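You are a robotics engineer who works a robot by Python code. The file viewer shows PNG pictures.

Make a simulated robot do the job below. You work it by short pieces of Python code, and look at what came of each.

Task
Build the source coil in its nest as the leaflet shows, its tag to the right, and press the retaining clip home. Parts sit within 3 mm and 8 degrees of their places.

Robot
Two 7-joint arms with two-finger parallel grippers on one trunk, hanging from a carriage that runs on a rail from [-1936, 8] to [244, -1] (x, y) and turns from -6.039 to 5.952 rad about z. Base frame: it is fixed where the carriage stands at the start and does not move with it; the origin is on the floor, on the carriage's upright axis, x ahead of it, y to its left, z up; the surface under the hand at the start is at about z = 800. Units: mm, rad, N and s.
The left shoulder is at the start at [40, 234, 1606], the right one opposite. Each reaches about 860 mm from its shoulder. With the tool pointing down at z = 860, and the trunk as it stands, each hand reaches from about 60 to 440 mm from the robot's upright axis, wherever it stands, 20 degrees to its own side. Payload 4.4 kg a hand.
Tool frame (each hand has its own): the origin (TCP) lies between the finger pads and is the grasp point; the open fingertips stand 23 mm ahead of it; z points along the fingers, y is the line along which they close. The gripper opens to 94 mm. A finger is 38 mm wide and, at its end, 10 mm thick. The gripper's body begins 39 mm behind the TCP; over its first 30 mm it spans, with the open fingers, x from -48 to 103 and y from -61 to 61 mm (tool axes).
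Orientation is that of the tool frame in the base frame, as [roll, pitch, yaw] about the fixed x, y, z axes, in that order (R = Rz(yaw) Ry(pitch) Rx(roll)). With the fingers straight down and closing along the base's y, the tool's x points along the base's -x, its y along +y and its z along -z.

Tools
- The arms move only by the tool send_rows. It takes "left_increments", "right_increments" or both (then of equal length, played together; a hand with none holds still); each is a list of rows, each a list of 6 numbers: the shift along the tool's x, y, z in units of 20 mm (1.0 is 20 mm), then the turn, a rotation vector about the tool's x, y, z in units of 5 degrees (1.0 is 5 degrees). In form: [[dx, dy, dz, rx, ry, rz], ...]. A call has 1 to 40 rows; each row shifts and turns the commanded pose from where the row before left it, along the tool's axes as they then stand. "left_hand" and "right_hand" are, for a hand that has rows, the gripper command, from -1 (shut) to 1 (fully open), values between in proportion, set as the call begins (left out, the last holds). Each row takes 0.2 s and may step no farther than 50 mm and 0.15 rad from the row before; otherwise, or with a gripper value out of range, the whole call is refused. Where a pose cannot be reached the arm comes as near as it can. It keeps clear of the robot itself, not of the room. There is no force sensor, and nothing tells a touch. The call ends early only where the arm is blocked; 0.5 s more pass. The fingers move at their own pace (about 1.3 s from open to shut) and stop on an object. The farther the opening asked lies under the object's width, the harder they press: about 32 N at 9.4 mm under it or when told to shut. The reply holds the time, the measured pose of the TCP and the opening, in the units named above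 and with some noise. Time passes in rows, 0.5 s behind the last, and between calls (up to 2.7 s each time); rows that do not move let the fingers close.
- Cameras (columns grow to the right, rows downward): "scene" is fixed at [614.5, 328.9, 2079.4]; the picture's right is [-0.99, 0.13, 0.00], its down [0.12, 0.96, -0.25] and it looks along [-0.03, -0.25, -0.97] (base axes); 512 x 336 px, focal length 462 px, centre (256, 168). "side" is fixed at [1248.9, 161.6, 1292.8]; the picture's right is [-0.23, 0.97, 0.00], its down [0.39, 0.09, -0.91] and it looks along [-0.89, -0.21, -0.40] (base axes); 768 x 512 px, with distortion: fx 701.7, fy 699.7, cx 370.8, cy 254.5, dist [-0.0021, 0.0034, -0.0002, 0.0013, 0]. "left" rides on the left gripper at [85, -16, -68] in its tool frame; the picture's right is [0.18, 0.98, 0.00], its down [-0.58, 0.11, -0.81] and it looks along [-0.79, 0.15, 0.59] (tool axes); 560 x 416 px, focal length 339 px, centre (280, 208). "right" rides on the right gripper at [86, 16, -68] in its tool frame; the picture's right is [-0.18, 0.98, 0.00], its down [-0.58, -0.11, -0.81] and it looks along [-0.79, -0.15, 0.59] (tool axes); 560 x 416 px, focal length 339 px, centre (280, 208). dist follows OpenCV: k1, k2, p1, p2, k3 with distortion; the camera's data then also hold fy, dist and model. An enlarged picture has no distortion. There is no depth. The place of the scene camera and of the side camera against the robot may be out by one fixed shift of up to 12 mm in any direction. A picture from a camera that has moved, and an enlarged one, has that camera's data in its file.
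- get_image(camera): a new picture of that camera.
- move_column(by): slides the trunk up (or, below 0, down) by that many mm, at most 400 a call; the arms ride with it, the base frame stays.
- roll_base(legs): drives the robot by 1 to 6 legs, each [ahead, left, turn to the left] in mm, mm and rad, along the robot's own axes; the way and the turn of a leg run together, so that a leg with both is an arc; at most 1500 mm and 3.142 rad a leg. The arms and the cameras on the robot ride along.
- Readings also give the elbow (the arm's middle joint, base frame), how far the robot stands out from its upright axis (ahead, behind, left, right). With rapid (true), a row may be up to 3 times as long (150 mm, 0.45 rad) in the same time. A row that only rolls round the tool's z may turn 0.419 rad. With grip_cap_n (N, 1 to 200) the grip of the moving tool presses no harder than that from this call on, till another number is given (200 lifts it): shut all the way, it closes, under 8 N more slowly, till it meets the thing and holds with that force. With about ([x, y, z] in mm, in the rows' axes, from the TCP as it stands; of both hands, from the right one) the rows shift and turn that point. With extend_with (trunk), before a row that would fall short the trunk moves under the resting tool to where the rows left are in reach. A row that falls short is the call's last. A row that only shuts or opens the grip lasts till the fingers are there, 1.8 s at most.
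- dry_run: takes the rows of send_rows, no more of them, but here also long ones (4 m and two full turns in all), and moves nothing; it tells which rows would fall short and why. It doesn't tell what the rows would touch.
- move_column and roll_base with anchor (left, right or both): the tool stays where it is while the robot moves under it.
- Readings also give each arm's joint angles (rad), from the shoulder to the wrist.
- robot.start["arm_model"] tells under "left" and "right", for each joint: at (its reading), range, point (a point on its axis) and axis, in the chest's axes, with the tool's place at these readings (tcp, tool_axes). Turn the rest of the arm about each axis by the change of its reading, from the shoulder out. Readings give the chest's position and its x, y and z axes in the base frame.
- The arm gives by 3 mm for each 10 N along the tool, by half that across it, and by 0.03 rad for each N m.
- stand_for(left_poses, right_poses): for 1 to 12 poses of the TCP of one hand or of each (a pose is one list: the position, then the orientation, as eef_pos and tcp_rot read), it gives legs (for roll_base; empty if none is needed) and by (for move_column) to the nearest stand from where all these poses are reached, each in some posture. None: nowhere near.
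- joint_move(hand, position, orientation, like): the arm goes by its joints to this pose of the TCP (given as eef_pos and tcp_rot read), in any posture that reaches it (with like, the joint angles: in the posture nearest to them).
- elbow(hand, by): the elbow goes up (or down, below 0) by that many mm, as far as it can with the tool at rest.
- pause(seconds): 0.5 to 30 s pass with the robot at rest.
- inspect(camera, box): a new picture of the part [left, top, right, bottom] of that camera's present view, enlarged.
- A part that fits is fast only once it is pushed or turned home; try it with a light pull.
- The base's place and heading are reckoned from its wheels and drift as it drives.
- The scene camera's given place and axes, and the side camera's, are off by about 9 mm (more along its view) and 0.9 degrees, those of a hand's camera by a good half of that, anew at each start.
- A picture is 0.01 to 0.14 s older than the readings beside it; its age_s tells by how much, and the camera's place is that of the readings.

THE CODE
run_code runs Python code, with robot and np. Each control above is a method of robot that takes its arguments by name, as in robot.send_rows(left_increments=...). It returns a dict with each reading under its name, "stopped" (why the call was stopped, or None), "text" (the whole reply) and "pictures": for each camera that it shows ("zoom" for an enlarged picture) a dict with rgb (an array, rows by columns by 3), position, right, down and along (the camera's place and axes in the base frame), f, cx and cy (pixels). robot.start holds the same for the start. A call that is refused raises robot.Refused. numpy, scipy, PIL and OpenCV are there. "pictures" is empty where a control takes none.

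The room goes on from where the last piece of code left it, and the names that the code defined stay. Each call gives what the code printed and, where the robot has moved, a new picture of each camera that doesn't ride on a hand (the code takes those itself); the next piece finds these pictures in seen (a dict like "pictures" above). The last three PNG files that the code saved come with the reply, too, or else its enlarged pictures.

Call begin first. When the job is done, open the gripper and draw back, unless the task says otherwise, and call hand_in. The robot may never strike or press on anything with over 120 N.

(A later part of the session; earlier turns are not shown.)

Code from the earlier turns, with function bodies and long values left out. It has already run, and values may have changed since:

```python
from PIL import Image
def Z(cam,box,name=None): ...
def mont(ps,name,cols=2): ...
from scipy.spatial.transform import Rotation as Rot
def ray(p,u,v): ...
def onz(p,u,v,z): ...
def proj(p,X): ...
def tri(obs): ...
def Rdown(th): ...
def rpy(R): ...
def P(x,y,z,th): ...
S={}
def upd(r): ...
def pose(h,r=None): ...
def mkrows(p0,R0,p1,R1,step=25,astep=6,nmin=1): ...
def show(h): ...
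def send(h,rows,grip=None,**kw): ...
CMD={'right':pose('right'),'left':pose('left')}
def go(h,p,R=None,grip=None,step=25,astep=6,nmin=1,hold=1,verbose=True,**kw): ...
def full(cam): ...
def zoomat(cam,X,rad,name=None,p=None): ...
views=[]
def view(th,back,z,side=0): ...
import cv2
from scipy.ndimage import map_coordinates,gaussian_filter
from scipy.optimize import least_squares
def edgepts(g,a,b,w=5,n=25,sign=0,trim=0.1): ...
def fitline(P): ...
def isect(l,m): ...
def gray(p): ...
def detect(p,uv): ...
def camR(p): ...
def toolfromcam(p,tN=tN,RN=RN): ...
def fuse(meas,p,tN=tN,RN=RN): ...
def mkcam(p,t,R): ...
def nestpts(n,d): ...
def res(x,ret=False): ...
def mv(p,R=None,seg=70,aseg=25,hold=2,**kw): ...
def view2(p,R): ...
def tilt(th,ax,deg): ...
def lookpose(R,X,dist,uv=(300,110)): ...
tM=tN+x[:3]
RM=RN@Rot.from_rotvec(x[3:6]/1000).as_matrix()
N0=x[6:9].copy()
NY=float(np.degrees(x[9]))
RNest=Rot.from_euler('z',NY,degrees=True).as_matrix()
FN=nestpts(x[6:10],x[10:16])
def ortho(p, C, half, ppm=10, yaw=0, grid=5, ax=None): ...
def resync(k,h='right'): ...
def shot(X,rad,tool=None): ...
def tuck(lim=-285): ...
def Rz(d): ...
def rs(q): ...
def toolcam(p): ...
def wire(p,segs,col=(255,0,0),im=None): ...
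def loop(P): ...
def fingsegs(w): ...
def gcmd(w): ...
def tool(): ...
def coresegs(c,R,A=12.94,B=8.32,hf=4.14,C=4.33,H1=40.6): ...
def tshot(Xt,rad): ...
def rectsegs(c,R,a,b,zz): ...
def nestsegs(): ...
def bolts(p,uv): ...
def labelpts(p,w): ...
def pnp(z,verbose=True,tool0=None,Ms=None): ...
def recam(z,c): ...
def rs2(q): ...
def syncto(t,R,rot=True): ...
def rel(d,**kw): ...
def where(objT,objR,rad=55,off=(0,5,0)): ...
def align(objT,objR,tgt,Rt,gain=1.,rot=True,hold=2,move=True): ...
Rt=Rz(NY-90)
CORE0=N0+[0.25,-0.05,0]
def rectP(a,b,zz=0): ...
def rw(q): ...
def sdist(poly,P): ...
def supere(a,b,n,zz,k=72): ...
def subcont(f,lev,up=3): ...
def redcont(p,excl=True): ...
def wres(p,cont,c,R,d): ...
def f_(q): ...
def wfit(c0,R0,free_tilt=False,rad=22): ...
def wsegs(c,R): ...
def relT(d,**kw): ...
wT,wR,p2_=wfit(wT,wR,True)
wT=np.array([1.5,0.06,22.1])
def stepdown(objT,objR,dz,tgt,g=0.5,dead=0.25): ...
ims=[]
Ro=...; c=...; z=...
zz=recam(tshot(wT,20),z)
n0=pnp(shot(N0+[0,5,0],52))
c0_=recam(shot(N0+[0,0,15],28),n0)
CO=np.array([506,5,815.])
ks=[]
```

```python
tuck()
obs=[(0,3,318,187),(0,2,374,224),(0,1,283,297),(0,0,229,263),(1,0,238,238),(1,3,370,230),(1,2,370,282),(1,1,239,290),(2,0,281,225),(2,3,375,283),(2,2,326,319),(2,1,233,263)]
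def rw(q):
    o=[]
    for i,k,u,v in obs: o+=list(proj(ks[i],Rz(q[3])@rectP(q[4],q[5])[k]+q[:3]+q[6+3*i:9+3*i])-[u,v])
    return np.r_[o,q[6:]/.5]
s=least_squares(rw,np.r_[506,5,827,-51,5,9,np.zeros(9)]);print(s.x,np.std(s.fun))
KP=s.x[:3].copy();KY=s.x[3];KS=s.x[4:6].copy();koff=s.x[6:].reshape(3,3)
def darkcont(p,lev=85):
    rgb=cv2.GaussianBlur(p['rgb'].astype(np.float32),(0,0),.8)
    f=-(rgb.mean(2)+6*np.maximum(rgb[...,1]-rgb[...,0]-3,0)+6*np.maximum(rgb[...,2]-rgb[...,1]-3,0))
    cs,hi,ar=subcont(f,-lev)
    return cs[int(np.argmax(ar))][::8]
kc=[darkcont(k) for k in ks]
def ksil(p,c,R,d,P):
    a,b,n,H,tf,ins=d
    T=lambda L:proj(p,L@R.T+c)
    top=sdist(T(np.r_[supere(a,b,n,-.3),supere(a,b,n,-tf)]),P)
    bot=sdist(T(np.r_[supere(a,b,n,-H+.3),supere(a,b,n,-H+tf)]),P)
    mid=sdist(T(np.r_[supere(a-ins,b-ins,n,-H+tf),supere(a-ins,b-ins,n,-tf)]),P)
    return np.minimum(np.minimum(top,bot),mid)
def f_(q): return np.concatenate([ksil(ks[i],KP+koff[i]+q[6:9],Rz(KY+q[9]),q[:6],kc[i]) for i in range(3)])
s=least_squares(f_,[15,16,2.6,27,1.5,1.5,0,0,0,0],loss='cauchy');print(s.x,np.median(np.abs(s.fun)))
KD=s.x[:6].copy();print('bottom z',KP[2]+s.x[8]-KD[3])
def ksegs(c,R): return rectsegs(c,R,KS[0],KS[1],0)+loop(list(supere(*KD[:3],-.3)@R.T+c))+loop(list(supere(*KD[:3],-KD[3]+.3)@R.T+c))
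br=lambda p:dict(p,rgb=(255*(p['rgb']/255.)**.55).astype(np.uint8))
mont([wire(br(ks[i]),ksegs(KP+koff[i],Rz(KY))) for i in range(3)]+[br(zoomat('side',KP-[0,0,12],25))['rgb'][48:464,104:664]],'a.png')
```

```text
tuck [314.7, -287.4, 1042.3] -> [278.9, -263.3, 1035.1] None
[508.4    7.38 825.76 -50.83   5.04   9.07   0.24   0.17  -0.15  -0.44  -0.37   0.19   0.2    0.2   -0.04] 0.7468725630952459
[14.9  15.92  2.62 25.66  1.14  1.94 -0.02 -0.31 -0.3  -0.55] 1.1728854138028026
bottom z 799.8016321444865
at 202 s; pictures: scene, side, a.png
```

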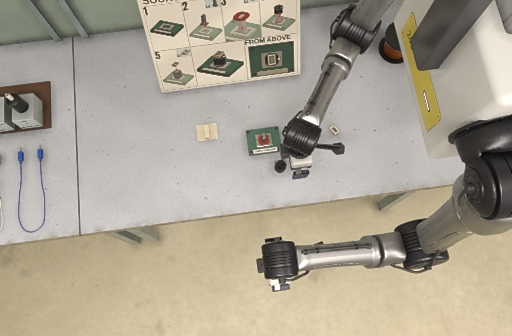

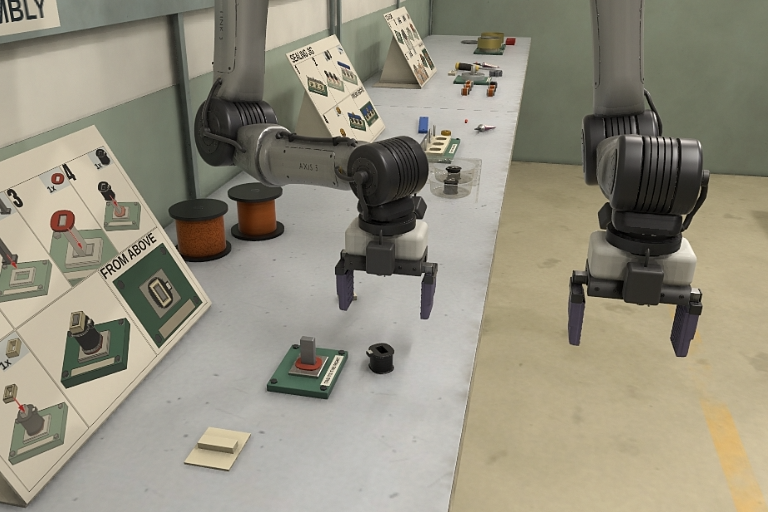

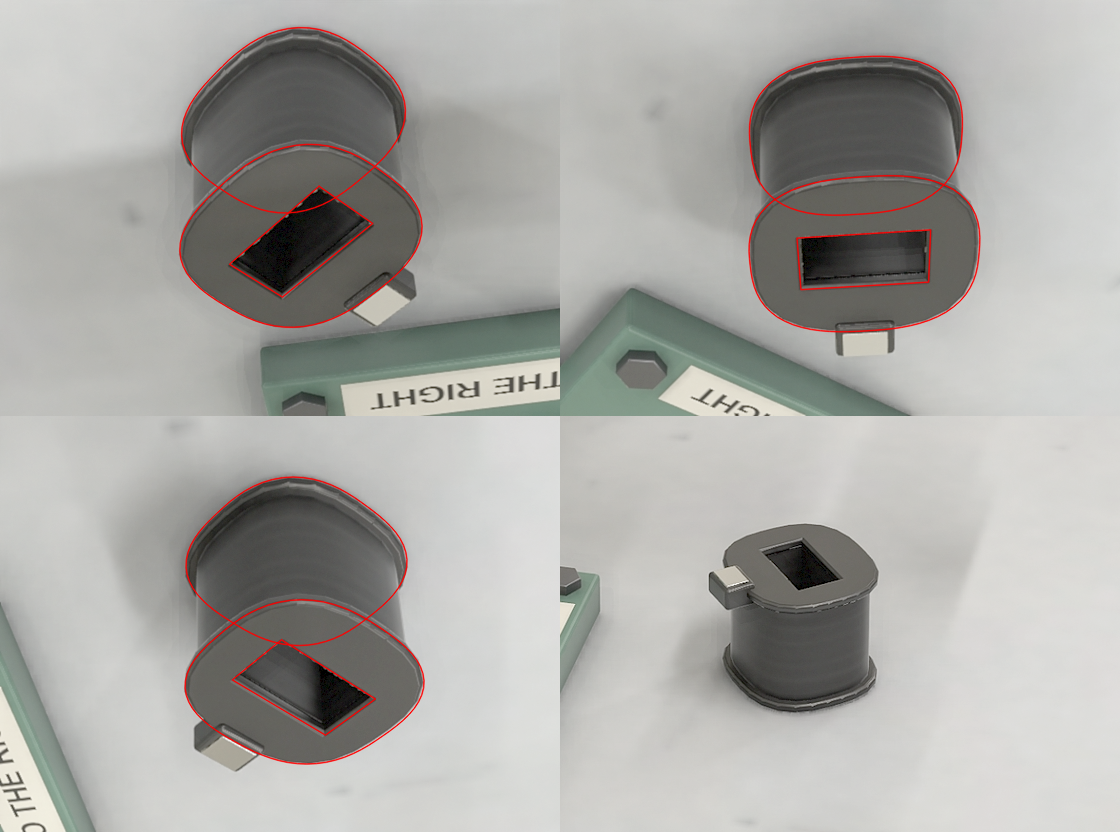

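```python
KY=-51.1;KD[3]=25.9
for th in(20,40,60,80,100,115,KY+180):
    tuck(-270)
    go('right',[KP[0]+2,KP[1]-3,890],th,hold=0,grip=gcmd(50))
    if S['right_elbow'][1]<-335: print('elbow out');break
tuck(-260)
```

```text
t=203.5 right cmd=[510.4    4.38 890.  ] err=[-0.9  -2.38  0.7 ] rerr=[-0.56 -0.2  -0.47] w=50.2 elbow=[330.1, -271.5, 1044.7] q6,7=[-1.686, 0.672]
  tuck [330.1, -271.5, 1044.7] -> [285.4, -235.4, 1032.0] None
t=205.6 right cmd=[510.4    4.38 890.  ] err=[-2.8  -0.88  0.  ] rerr=[-1.22 -1.02 -0.54] w=50.2 elbow=[307.9, -253.2, 1039.2] q6,7=[-1.709, 0.236]
t=206.8 right cmd=[510.4    4.38 890.  ] err=[-2.4  -0.78 -0.2 ] rerr=[-2.89  0.99 -3.6 ] w=50.2 elbow=[330.4, -269.7, 1043.1] q6,7=[-1.686, -0.021]
  tuck [330.4, -269.7, 1043.1] -> [288.2, -239.6, 1032.6] None
t=208.9 right cmd=[510.4    4.38 890.  ] err=[-2.2  -0.78 -0.6 ] rerr=[-3.58 -3.02  0.33] w=50.2 elbow=[312.1, -256.5, 1039.1] q6,7=[-1.705, -0.45]
  tuck [312.1, -256.5, 1039.1] -> [279.6, -230.2, 1033.8] None
t=211.1 right cmd=[510.4    4.38 890.  ] err=[-2.1  -0.78 -0.7 ] rerr=[-3.14 -5.22 -0.73] w=50.2 elbow=[299.3, -246.5, 1038.6] q6,7=[-1.712, -0.843]
t=212.1 right cmd=[510.4    4.38 890.  ] err=[-2.   -1.08 -0.1 ] rerr=[-2.35  5.08 -6.54] w=50.2 elbow=[318.9, -263.0, 1041.9] q6,7=[-1.702, -1.03]
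  tuck [318.9, -263.0, 1041.9] -> [263.1, -213.1, 1031.0] None
t=213.8 right cmd=[510.4    4.38 890.  ] err=[-0.9   0.12  0.1 ] rerr=[-1.34 -3.12 -5.13] w=50.2 elbow=[280.8, -227.3, 1029.7] q6,7=[-1.724, -1.442]
at 214 s; pictures: scene, side
```

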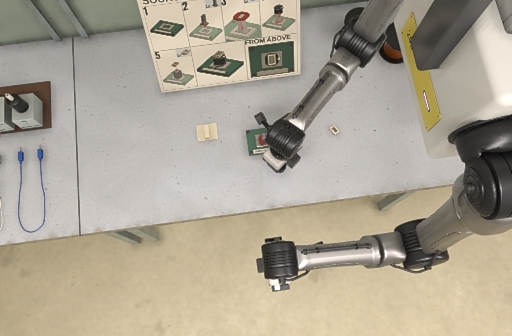

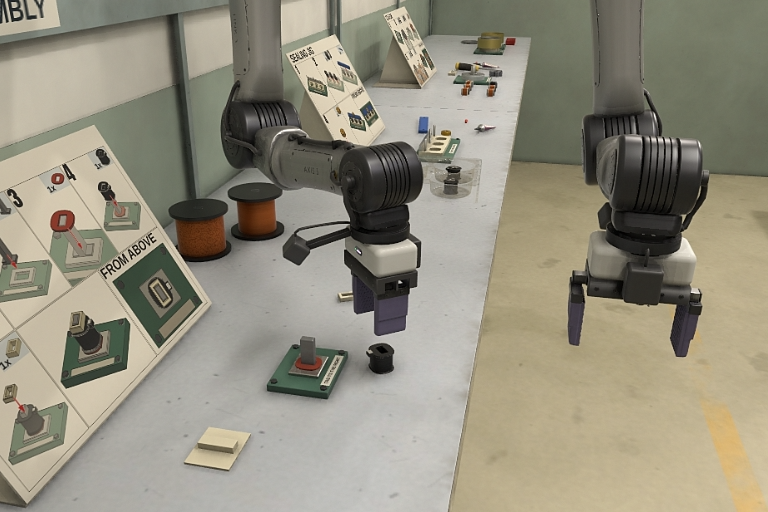

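```python
syncto(*tool(),rot=False)
go('right',[KP[0],KP[1],860],KY+180,step=12,hold=1)
go('right',[KP[0],KP[1],828],KY+180,step=8,hold=3)
def kcont(p):
    P=darkcont(p,75)
    rgb=cv2.GaussianBlur(p['rgb'].astype(np.float32),(0,0),1.5)
    pur=(rgb[...,2]-rgb[...,1]>4)
    pur=cv2.dilate(cv2.morphologyEx(pur.astype(np.uint8),cv2.MORPH_OPEN,np.ones((3,3),np.uint8)),np.ones((17,17),np.uint8))>0
    H,W=pur.shape
    return P[(P.min(1)>2)&(P[:,0]<W-2)&(P[:,1]<H-2)&~pur[np.minimum(P[:,1].astype(int),H-1),np.minimum(P[:,0].astype(int),W-1)]]
def kfit(c0,R0,free_tilt=False,rad=28):
    p=tshot(c0+[0,0,11],rad);P=kcont(p)
    def mk(q): return c0+q[:3],Rot.from_rotvec(np.radians(q[3:6])).as_matrix()@R0
    def f(q): return np.r_[ksil(p,*mk(q),KD,P),q[3:5]/(1. if free_tilt else .003)]
    s=least_squares(f,np.zeros(6),loss='soft_l1');s=least_squares(f,s.x,loss='cauchy');c,R=mk(s.x)
    print('coil top in tool',c,'rot',Rot.from_matrix(R@np.diag([1.,-1,-1])).as_rotvec(degrees=True),'med',np.median(np.abs(s.fun)).round(2),len(P))
    p['P']=P
    return c,R,p
t,R=tool()
kT,kR,p=kfit(R.T@(KP-t),np.diag([1.,-1,-1]))
def kshow(p,c,R):
    im=wire(br(p),ksegs(c,R))
    for u in p.get('P',[]): cv2.circle(im,(int(u[0]),int(u[1])),1,(0,255,0),-1)
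    return im
mont([kshow(p,kT,kR),zoomat('side',KP+[0,-20,10],60)],'a.png')
```

```text
sync [-1.43 -0.84 -0.04] [-1.11 -3.82 -4.96]
t=214.9 right cmd=[508.4    7.38 860.  ] err=[-0.1   0.12 -1.1 ] rerr=[-1.34 -3.12 -3.13] w=50.2 elbow=[280.1, -221.0, 1033.7] q6,7=[-1.63, -1.452]
t=216.3 right cmd=[508.4    7.38 828.  ] err=[ 0.1  -0.38 -0.5 ] rerr=[-1.34 -3.12 -5.13] w=50.2 elbow=[279.0, -223.0, 1033.6] q6,7=[-1.534, -1.452]
coil top in tool [12.22 -0.15 -4.66] rot [-0.    0.    8.01] med 10.66 446
at 216 s; pictures: scene, side, a.png
```

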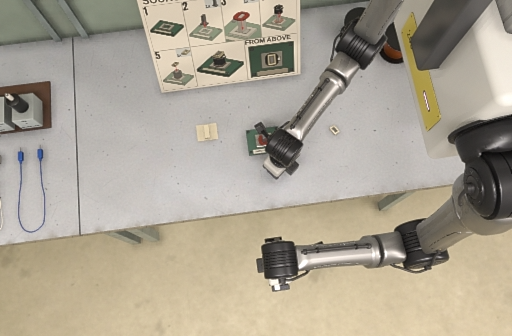

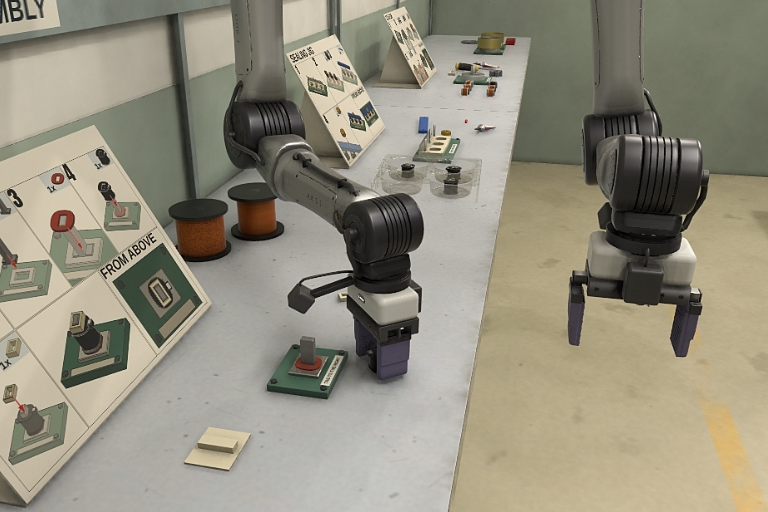

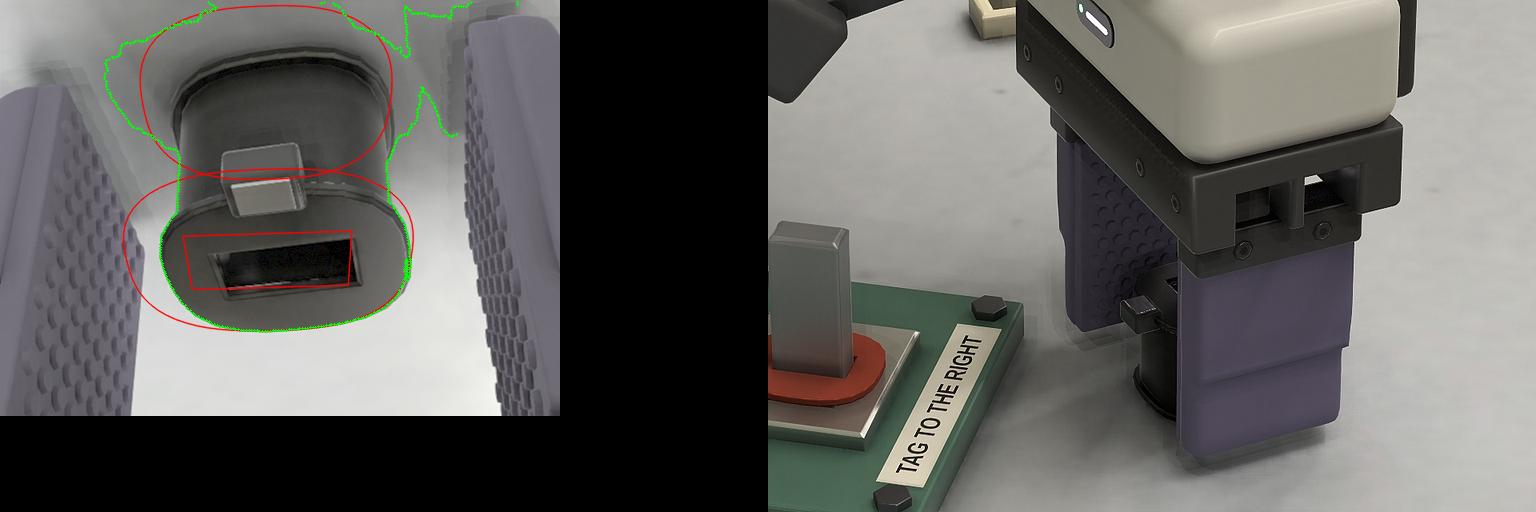

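```python
def kfit(c0,R0,rad=28,clicks=None,p=None,yaw=False):
    p=p or tshot(c0+[0,0,11],rad);P=kcont(p)
    a,b=proj(p,np.array([c0+[8,-16,0],c0+[8,16,0]]))
    P=P[P[:,1]>a[1]+(P[:,0]-a[0])*(b[1]-a[1])/(b[0]-a[0])]
    def mk(q): return c0+q[:3],Rz(q[3])@R0
    def f(q):
        c,R=mk(q);o=list(ksil(p,c,R,KD,P))
        if clicks: 
            for k,u,v in clicks: o+=list(3*(proj(p,R@rectP(*KS)[k]+c)-[u,v]))
        return np.r_[o,q[3]/(5 if yaw else .01)]
    s=least_squares(f,np.zeros(4),loss='soft_l1');c,R=mk(s.x)
    print('coil top in tool',c,'rot',Rot.from_matrix(R@np.diag([1.,-1,-1])).as_rotvec(degrees=True),'med',np.median(np.abs(s.fun)).round(2),len(P))
    p['P']=P
    return c,R,p
kT,kR,p=kfit(R.T@(KP-t),np.diag([1.,-1,-1]),p=p,clicks=[(2,207,254),(1,356,238),(0,363,286),(3,226,300)],yaw=True)
print(R.T@(KP-t))
im0=kshow(p,kT,kR)
kT2,_,_=kfit(kT,kR,p=p)
Image.fromarray(im0).save('a.png')
```

```text
coil top in tool [-2.29 -0.21  4.53] rot [0.   0.   0.86] med 0.45 146
[-0.16 -0.5   2.37]
coil top in tool [-2.46 -0.24  4.63] rot [0.   0.   0.86] med 0.46 148
at 216 s; pictures: a.png
```

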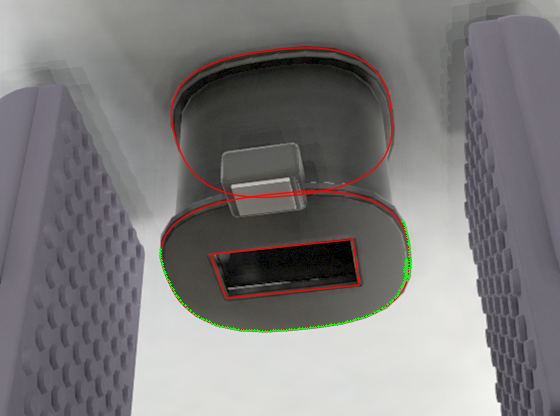

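```python
def alongfix(c,x_):   # slide along the line of sight to a given tool x
    d=c-tM;return tM+d*(x_-tM[0])/d[0]
p0,R0=CMD['right']
go('right',p0+R0@[0,-0.2,2.5],R0@Rz(0.8),grip=gcmd(40),hold=3,verbose=False)
kR=np.diag([1.,-1,-1]);kT=kT-[0,0,2.5]
kT,kR,p=kfit(kT,kR);last=alongfix(kT,-.5);print(last)
for i in range(6):
    relT([0,0,0.9],hold=2,verbose=False)
    kT,kR,p=kfit(kT,kR);cur=alongfix(kT,-.5);print(cur,S['right_eef_pos'])
    if last[2]-cur[2]<0.3: break
    last=cur
mont([kshow(p,kT,kR),zoomat('side',KP+[0,0,-10],30)],'a.png')
```

```text
coil top in tool [-3.26  0.06  2.35] rot [0. 0. 0.] med 0.41 136
[-0.5   0.44  0.4 ]
coil top in tool [-3.23  0.01  1.09] rot [0. 0. 0.] med 0.4 139
[-0.5   0.38 -0.8 ] [508.4, 7.3, 825.4]
coil top in tool [-4.38 -0.16  0.7 ] rot [0. 0. 0.] med 0.38 155
[-0.5   0.38 -1.93] [509.2, 6.0, 824.6]
coil top in tool [-4.34 -0.07 -0.16] rot [0. 0. 0.] med 0.36 151
[-0.5   0.46 -2.74] [509.9, 7.8, 823.3]
coil top in tool [-4.17  0.23 -0.3 ] rot [0. 0. 0.] med 0.35 147
[-0.5   0.72 -2.76] [510.1, 8.0, 823.3]
at 220 s; pictures: scene, side, a.png
```

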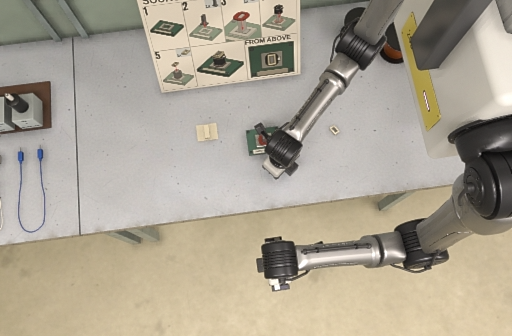

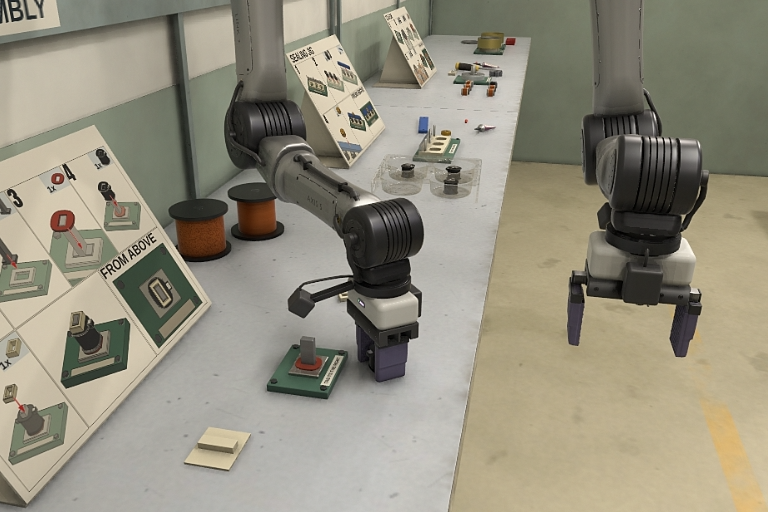

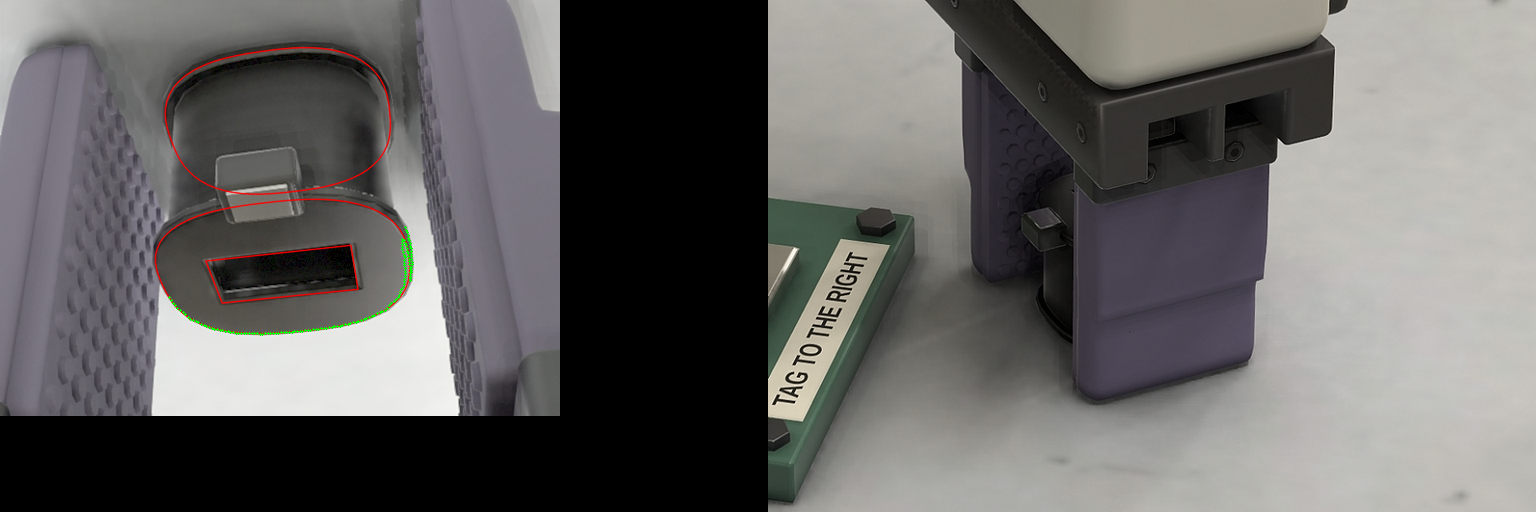

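```python
relT([0,0.3,-0.7],hold=2,verbose=False)
rel([0,0,0],grip=-1,hold=10,grip_cap_n=14)
kT=np.array([-1.1,0,-2.3])
a=tshot(kT+[0,0,11],24)
rel([0,0,12],step=3,hold=2)
b=tshot(kT+[0,0,11],24)
mont([wire(br(a),ksegs(kT,kR)),wire(br(b),ksegs(kT,kR)),br(a),br(b)],'a.png');zoomat('side',KP+[0,0,0],30,'b.png');
```

```text
t=223.9 right cmd=[508.32   7.32 822.6 ] err=[1.48 0.98 0.6 ] rerr=[ 0.43  1.08 -7.17] w=31.4 elbow=[279.3, -219.2, 1032.6] q6,7=[-1.518, -1.442]
t=225.2 right cmd=[508.32   7.32 834.6 ] err=[0.78 0.68 0.2 ] rerr=[ 1.21  1.7  -6.17] w=31.4 elbow=[277.7, -221.3, 1032.4] q6,7=[-1.555, -1.44]
at 225 s; pictures: scene, side, a.png, b.png
```

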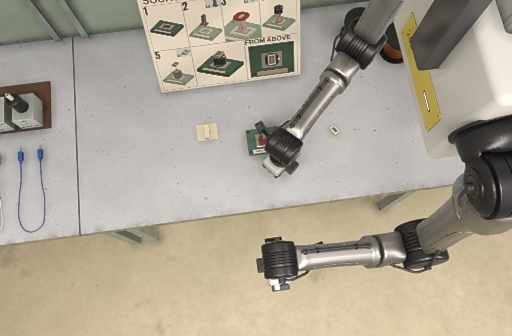

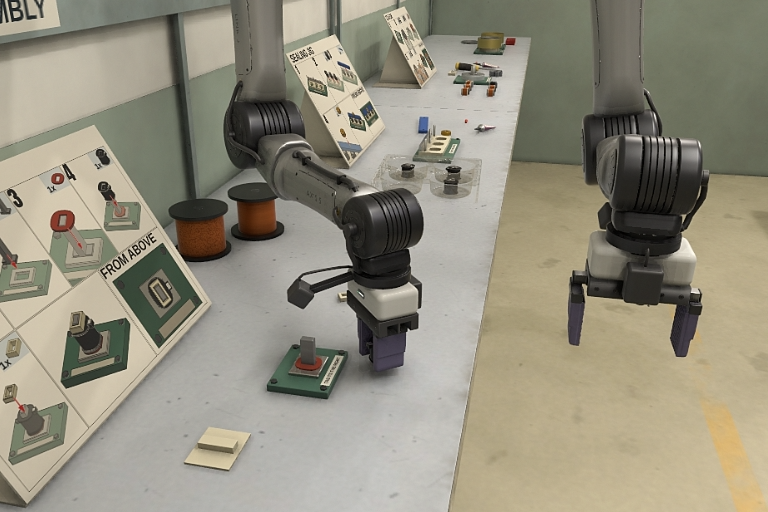

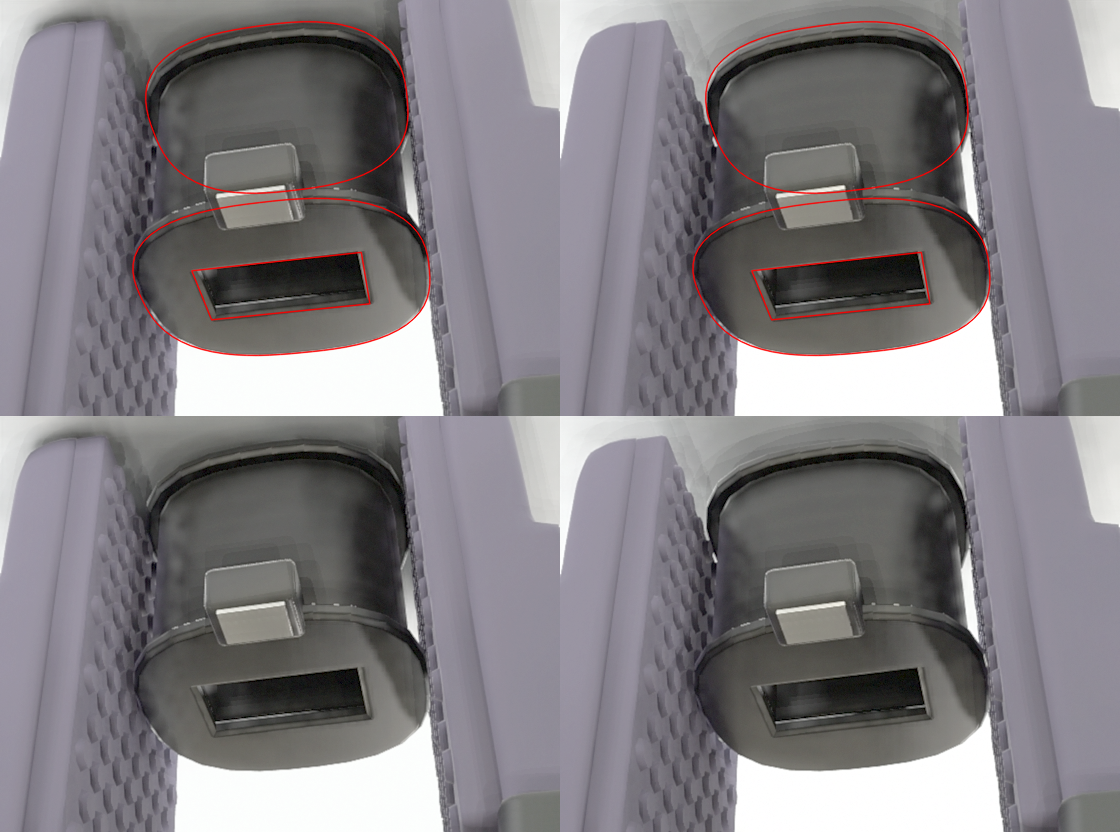

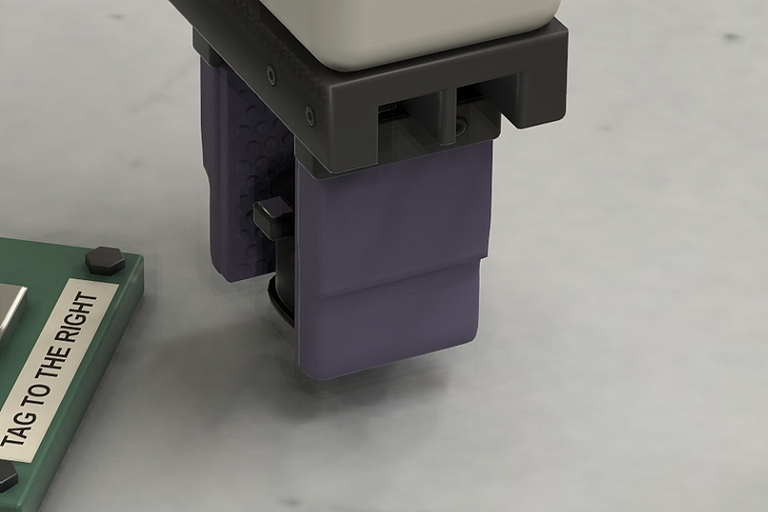

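```python
def rimedges(p,c,R,d,which,w=9):
    a,b_,n,H=d[:4]
    g=gaussian_filter(np.log(gray(p)+12),.7);Hh,W=g.shape
    L=supere(a,b_,n,-H+.2 if which=='bot' else -.2,96)@R.T+c
    uv=proj(p,L);cen=uv.mean(0);out=[]
    oth=proj(p,c+R@[0,0,0 if which=='bot' else -H]);ax=(cen-oth)/np.linalg.norm(cen-oth)
    ss=np.arange(-w,w+.01,.25)
    for i in range(len(uv)):
        t=uv[(i+1)%len(uv)]-uv[i-1];t/=np.linalg.norm(t);nn=np.array([-t[1],t[0]])
        if nn@(uv[i]-cen)<0: nn=-nn
        if nn@ax<0.35: continue
        q=uv[i]+ss[:,None]*nn
        if q.min()<2 or q[:,0].max()>W-3 or q[:,1].max()>Hh-3: continue
        dd=np.gradient(map_coordinates(gaussian_filter(gray(p),.7),[q[:,1]-.5,q[:,0]-.5],order=1));dd=gaussian_filter(dd,2)
        k=np.argmax(dd)
        if 0<k<len(ss)-1: out.append(q[k])
    return np.array(out)
def rimres(p,c,R,d,E):
    a,b_,n,H=d[:4]
    return np.r_[sdist(proj(p,supere(a,b_,n,-H+.2)@R.T+c),E[0]),sdist(proj(p,supere(a,b_,n,-.2)@R.T+c),E[1])]
Es=[(rimedges(ks[i],KP+koff[i],Rz(KY),KD,'bot'),rimedges(ks[i],KP+koff[i],Rz(KY),KD,'top')) for i in range(3)]
def f_(q):
    o=[rimres(ks[i],q[:3]+q[9+3*i:12+3*i],Rz(q[3]),[14.9,15.9,2.62,q[4]],Es[i]) for i in range(3)]
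    for i,k,u,v in obs: o.append(2*(proj(ks[i],Rz(q[3])@rectP(q[5],q[6])[k]+q[:3]+q[9+3*i:12+3*i])-[u,v]))
    return np.concatenate(o+[q[9:]/.4,q[7:9]])
s=least_squares(f_,np.r_[KP,KY,25.6,KS,0,0,koff.ravel()],loss='cauchy');print(s.x,np.median(np.abs(s.fun)))
KD[3]=s.x[4];KS=s.x[5:7].copy()
def dots(im,Ps):
    for P in Ps:
        for u in P: cv2.circle(im,(int(u[0]),int(u[1])),1,(0,255,0),-1)
    return im
ims=[dots(wire(br(ks[i]),ksegs(s.x[:3]+s.x[9+3*i:12+3*i],Rz(s.x[3]))),Es[i]) for i in range(3)]
E=(rimedges(b,kT,kR,KD,'bot'),rimedges(b,kT,kR,KD,'top'))
clk=[(2,190,270),(1,361,251),(0,373,303),(3,212,321)]
for tiltsig in(.001,3):
    def f2(q):
        R=Rot.from_rotvec(np.radians(q[3:6])).as_matrix()@kR
        return np.concatenate([rimres(b,q[:3],R,KD,E)]+[2*(proj(b,R@rectP(*KS)[k]+q[:3])-[u,v]) for k,u,v in clk]+[q[3:4]/.1,q[4:5]/tiltsig])
    s2=least_squares(f2,np.r_[kT,0,0,0],loss='cauchy');print(s2.x,'bottom z',s2.x[2]+KD[3],np.median(np.abs(s2.fun)))
    if tiltsig<1: kT1=s2.x[:3].copy();kR1=Rot.from_rotvec(np.radians(s2.x[3:6])).as_matrix()@kR
ims.append(dots(wire(br(b),ksegs(kT1,kR1)),E))
mont(ims,'a.png')
```

```text
[508.85   6.2  824.29 -50.99  25.82   5.1    9.18   0.     0.    -0.35   0.08   0.07   0.09  -0.41   0.     1.26   1.14  -0.08] 0.2741209345160769
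[-3.3  -0.16 -0.87  0.01  0.   -1.01] bottom z 24.94931845775736 0.32958111523832656
[-3.35 -0.15 -0.95  0.01  0.5  -1.23] bottom z 24.86912718444157 0.30307561732902855
at 225 s; pictures: a.png
```

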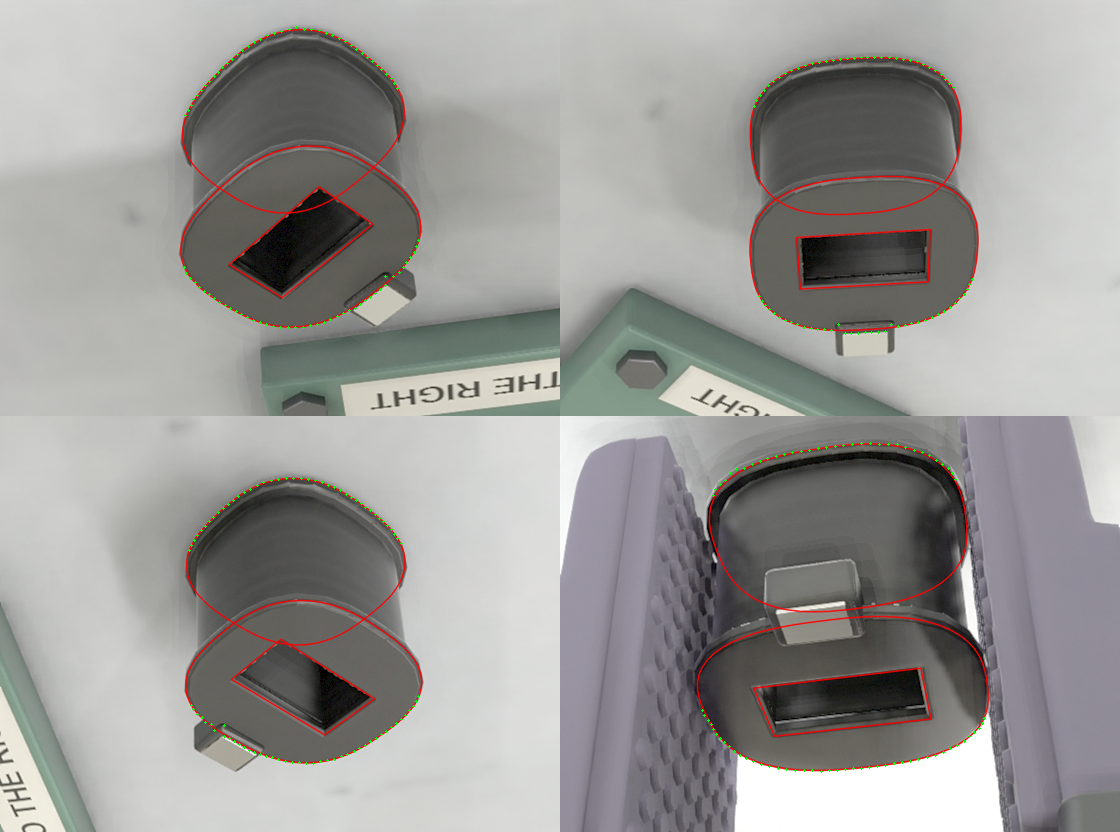

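```python
sc_=0.989
kT=tM+(kT1-tM)*sc_;kR=kR1.copy();KD[:2]=np.array([14.9,15.9])*sc_;KD[3]=25.82*sc_;KS=KS*sc_;print(kT,KD)
kB=kT+kR@[0,0,-KD[3]];print(kB)
Rk=Rz(NY+180)
Rp=Rk@kR.T;print(np.degrees(np.arctan2(-Rp[1,0],-Rp[0,0])))
mv([500,0,850],100,hold=0,step=10,astep=4)
mv([490,-10,870],45,hold=0,step=10,astep=4)
mv([490,-20,886],Rp,hold=0,step=10,astep=4)
mv([515,-77,886],Rp,hold=3,step=10,astep=4)
z=pnp(shot(N0+[0,5,0],55))
zz=recam(shot(N0+[0,0,22],28),z)
b2=tshot(kT+[0,0,11],24)
mont([wire(z,nestsegs()),wire(zz,coresegs(CORE0,Rt)[8:]),wire(br(b2),ksegs(kT,kR)),zz],'a.png')
```

```text
[-2.24 -0.01 -1.58] [14.74 15.73  2.62 25.54  1.14  1.94]
[-2.24 -0.02 23.96]
-1.2790916964081858
t=227.6 right cmd=[500.   0. 850.] err=[1.5 0.4 0.8] rerr=[-0.27  1.57 -7.74] w=31.4 elbow=[243.6, -199.6, 1028.9] q6,7=[-1.611, -1.091]
t=231.6 right cmd=[490. -10. 870.] err=[-0.3 -0.6  0.7] rerr=[ 1.13 -0.29  0.19] w=31.4 elbow=[200.8, -161.3, 1037.0] q6,7=[-1.644, -0.325]
t=234.8 right cmd=[490. -20. 886.] err=[-0.9  0.1 -0.8] rerr=[-0.84 -1.98 -8.27] w=31.4 elbow=[193.0, -159.1, 1039.9] q6,7=[-1.684, 0.442]
t=236.8 right cmd=[515. -77. 886.] err=[ 0.1  1.3 -2.1] rerr=[-2.83 -1.93 -6.27] w=31.4 elbow=[207.3, -185.5, 1035.6] q6,7=[-1.702, 0.361]
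pnp n [10, 22, 0, 18] bolts [ 0.17  0.34  2.97 -1.97   nan   nan   nan   nan] corr [-0.43 -0.31 -0.32 -0.98  0.24  0.32] rms 0.77
at 237 s; pictures: scene, side, a.png
```

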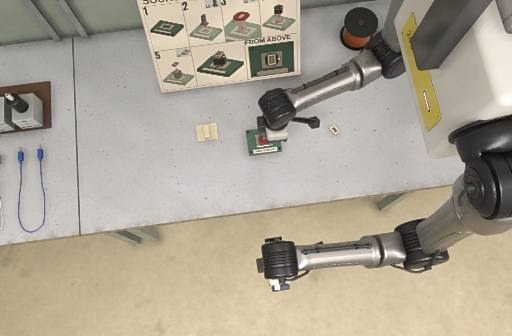

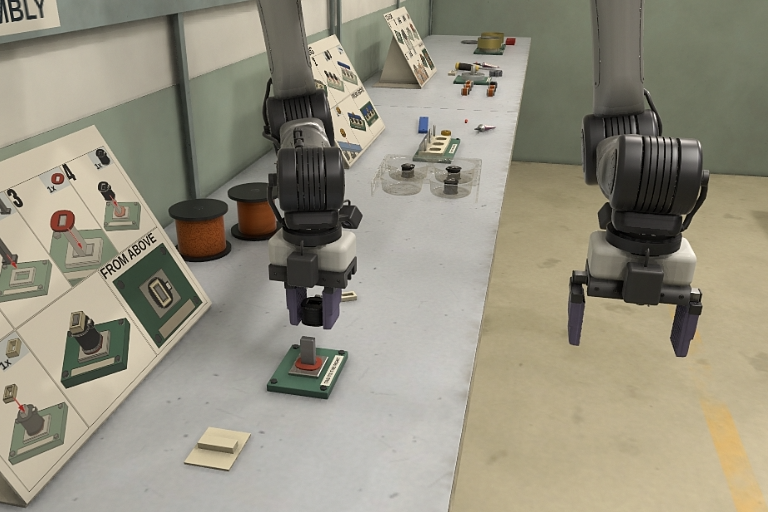

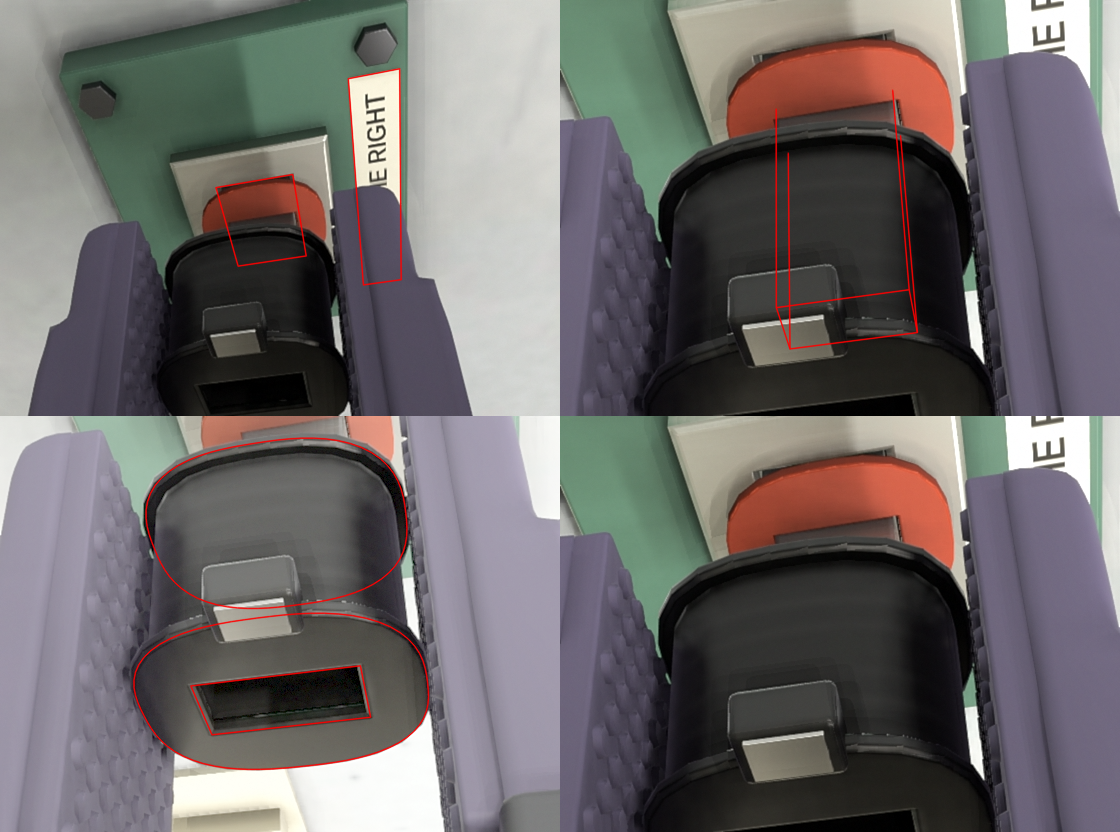

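```python
def lineedge(p,A,B,inward,w,sign,n=16,chan=None):
    g=gaussian_filter(gray(p) if chan is None else p['rgb'][...,chan].astype(float),.6);H,W=g.shape
    a,b_=proj(p,np.array([A,B]));t=(b_-a)/np.linalg.norm(b_-a);nn=np.array([-t[1],t[0]])
    if nn@(proj(p,(A+B)/2+inward)-a)<0: nn=-nn
    ss=np.arange(-w,w+.01,.25);out=[]
    for f in np.linspace(.06,.94,n):
        c=proj(p,A+(B-A)*f);q=c+ss[:,None]*nn
        if q.min()<3 or q[:,0].max()>W-4 or q[:,1].max()>H-4: continue
        d=sign*np.gradient(gaussian_filter(np.log(map_coordinates(g,[q[:,1]-.5,q[:,0]-.5],order=1)+20),2))
        k=np.argmax(d)
        if 0<k<len(ss)-1 and d[k]>0.025: out.append(q[k])
    return np.array(out).reshape(-1,2)
NW=lambda l:N0+RNest@np.array(l,float)
def ldist(p,A,B,P):
    a,b_=proj(p,np.array([A,B]));t=(b_-a)/np.linalg.norm(b_-a);return t[0]*(P-a)[:,1]-t[1]*(P-a)[:,0]
vs=[mkcam(views[i]['zoom'],*views[i]['cam']) for i in(0,1,5,6,7,8,10,11)]
EE=[lineedge(v,NW([-22.6,-17,3.3]),NW([-22.6,17,3.3]),np.array([1,0,0]),6,1) for v in vs]
s=least_squares(lambda q:np.concatenate([ldist(v,NW([q[0],-17,q[1]]),NW([q[0],17,q[1]]),e) for v,e in zip(vs,EE)]),[-22.6,3.3],loss='soft_l1');print(s.x,np.std(s.fun),[len(e) for e in EE])
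FX,FZ=s.x
vs=[mkcam(views[i]['zoom'],*views[i]['cam']) for i in(0,6,10,11,5)]
for sg in(-1,1):
    EE=[lineedge(v,NW([-21,sg*18.1,3.3]),NW([21,sg*18.1,3.3]),np.array([0,-sg,0]),5,1,chan=0) for v in vs]
    for v,e in zip(vs,EE):
        s=least_squares(lambda q:ldist(v,NW([-21,q[0],FZ]),NW([21,q[0],FZ]),e),[sg*18.],loss='soft_l1');print(sg,s.x,np.std(s.fun).round(2),len(e),v['position'][1]-N0[1])
for im_ in (b,b2):
    E=(rimedges(im_,kT,kR,KD,'bot'),rimedges(im_,kT,kR,KD,'top'));r_=rimres(im_,kT,kR,KD,E)
    print(np.median(r_[:len(E[0])]),np.median(r_[len(E[0]):]))
mont([br(b),br(b2)],'a.png')
```

```text
[-23.02   3.41] 0.21211300741712086 [16, 16, 16, 16, 16, 16, 16, 16]
-1 [-19.1] 0.13 16 6.254968180656945
-1 [-19.1] 0.14 16 7.780909698516538
-1 [-19.03] 0.15 16 31.245487919870996
-1 [-18.9] 0.29 16 81.00434010840604
-1 [-18.82] 0.6 16 56.589785224691724
1 [18.41] 1.15 16 6.254968180656945
1 [18.79] 0.96 16 7.780909698516538
1 [18.3] 1.03 16 31.245487919870996
1 [18.92] 0.1 16 81.00434010840604
1 [18.88] 0.84 16 56.589785224691724
-6.648773412500699 0.009364073758774794
-7.147168857243781 0.24964876317804396
at 237 s; pictures: a.png
```

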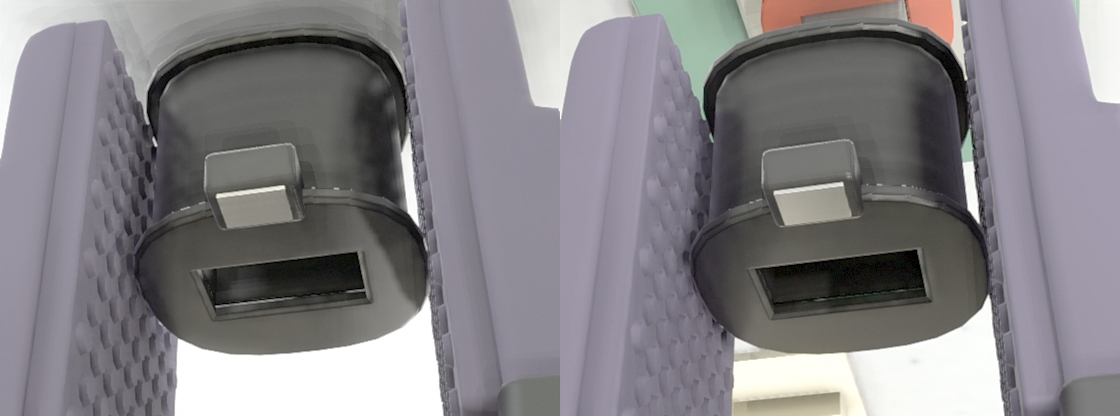

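```python
oa=ortho(br(b),kB+[12,0,0],(22,10),14,grid=0,ax=([0,1,0],[1,0,0]));ob=ortho(br(b2),kB+[12,0,0],(22,10),14,grid=0,ax=([0,1,0],[1,0,0]))
for o in(oa,ob):
    L=supere(*KD[:3],0)@kR.T+kB
    pts=np.c_[(L[:,1]-kB[1]+22)*14,(10-(L[:,0]-kB[0]-12))*14]
    cv2.polylines(o,[np.int32(pts)],True,(255,0,0),1)
mont([oa,ob],'a.png',1)
FR=[(NW([-23.02,-17,3.41]),NW([-23.02,17,3.41]),np.array([1,0,0]),None),(NW([-21,-19.08,3.41]),NW([0,-19.08,3.41]),np.array([0,1,0]),0)]
def bolts(p,uv):
    rgb=p['rgb'].astype(float);H,W=rgb.shape[:2]
    gs=cv2.GaussianBlur(rgb,(0,0),1)
    gr=(gs[...,1]-(gs[...,0]+gs[...,2])/2)/(gs.mean(2)+25)
    out=np.full((4,2),np.nan)
    for lev in(112,140):
        m=((gr<0.075)&(gs.mean(2)<lev)).astype(np.uint8)
        m=cv2.morphologyEx(m,cv2.MORPH_CLOSE,np.ones((3,3),np.uint8))
        m=cv2.morphologyEx(m,cv2.MORPH_OPEN,cv2.getStructuringElement(cv2.MORPH_ELLIPSE,(11,11)))
        n,lab,st,ce=cv2.connectedComponentsWithStats(m)
        for i in range(4):
            d=np.linalg.norm(ce-uv[i],axis=1);d[0]=1e9;k=np.argmin(d)
            x_,y_,w,h,a=st[k]
            rpx=4.6*p['f']/((FN[4+i]-p['position'])@p['along'])
            if d[k]<1.0*rpx and x_>0 and y_>0 and x_+w<W and y_+h<H and a<np.pi*rpx**2*1.25 and a>np.pi*rpx**2*0.45 and max(w,h)<2.5*rpx: out[i]=ce[k]+.5
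    return out
USEFRAME=True
def pnp(z,verbose=True,tool0=None,Ms=None):
    t0,R0=tool0 or z['tool'];tm,Rm=Ms or (tM,RM)
    def cam(e):
        t=t0+e[:3];R=Rot.from_rotvec(e[3:]/1000).as_matrix()@R0
        return mkcam(z,t+R@tm,R@Rm),t,R
    e=np.zeros(6)
    for it,w in enumerate((10,5,3)):
        c=cam(e)[0];bu=bolts(c,proj(c,FN[4:]));lp=labelpts(c,w)
        fe=[(A,B,lineedge(c,A,B,inw,w,1,chan=ch)) for A,B,inw,ch in FR] if (USEFRAME and c['position'][0]<N0[0]-60 and it>0) else []
        def r(e):
            c=cam(e)[0];uv=proj(c,FN);o=[]
            for i,pt_ in lp:
                a,b=uv[i],uv[(i+1)%4];t=(b-a)/np.linalg.norm(b-a);o.append((t[0]*(pt_-a)[1]-t[1]*(pt_-a)[0])/.8)
            for A,B,P in fe: o+=list(ldist(c,A,B,P)/1.)
            return np.r_[o,np.nan_to_num(uv[4:]-bu).ravel()/.6,e[:3]/.7,e[3:]/2.5]
        s=least_squares(r,e,loss='soft_l1',f_scale=1.5);e=s.x
    c,t,R=cam(e);c['tool']=(t,R)
    if verbose: print('pnp n',[sum(1 for l in lp if l[0]==i) for i in range(4)],[len(f[2]) for f in fe],'bolts',(proj(c,FN[4:])-bu).ravel(),'corr',e,'rms',np.std(s.fun).round(2))
    return c
z=pnp(shot(N0+[-10,5,0],50));print(z['tool'][0])
```

```text
pnp n [10, 22, 0, 18] [16, 16] bolts [-0.1   0.08 -0.   -0.13   nan   nan   nan   nan] corr [-0.32 -0.34 -0.45 -0.7   0.48  0.59] rms 0.16
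[515.2  -76.43 883.85]
at 237 s; pictures: a.png
```

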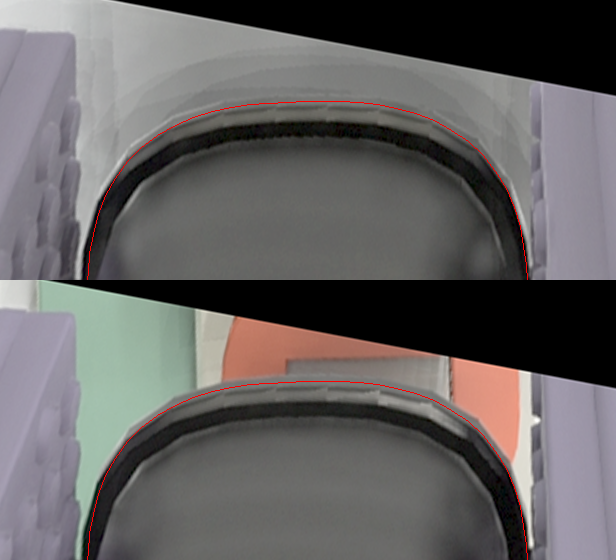

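```python
kT=np.array([-1.5,0.03,-2.1]);KD[:2]=[14.85,15.85];KD[3]=25.7;kB=kT+[0,0,25.7]
CORE1=N0+[0.25,-0.35,0]
def where(objT,objR,rad=50,off=(-10,5,0),verbose=False):
    z=pnp(shot(N0+np.array(off),rad),verbose=verbose);t,R=z['tool']
    return z,t+R@objT,R@objR
align(kB,kR,CORE1+[0,0,50],Rk)
align(kB,kR,CORE1+[0,0,47],Rk,gain=.8,rot=False)
align(kB,kR,CORE1+[0,0,44.5],Rk,gain=.8,rot=False)
z,c,Ro=where(kB,kR,verbose=True);print(c-N0)
sz=zoomat('side',N0+[0,0,40],30)
mont([wire(z,nestsegs()+coresegs(CORE1,Rt)[8:]),br(sz)],'a.png')
```

```text
obj-N0 [-27.17   0.88  50.48] rot err deg [-0.13 -0.13 -0.28]
obj-N0 [ 0.35 -1.14 51.19] rot err deg [-0.05 -0.12 -0.28]
obj-N0 [ 0.28 -0.93 48.05] rot err deg [-0.04 -0.11 -0.26]
pnp n [0, 38, 0, 32] [16, 16] bolts [-0.13  0.2    nan   nan   nan   nan   nan   nan] corr [ 0.31 -0.17 -0.05 -0.48  0.03  0.67] rms 0.1
[ 0.15  0.39 44.61]
at 240 s; pictures: scene, side, a.png
```

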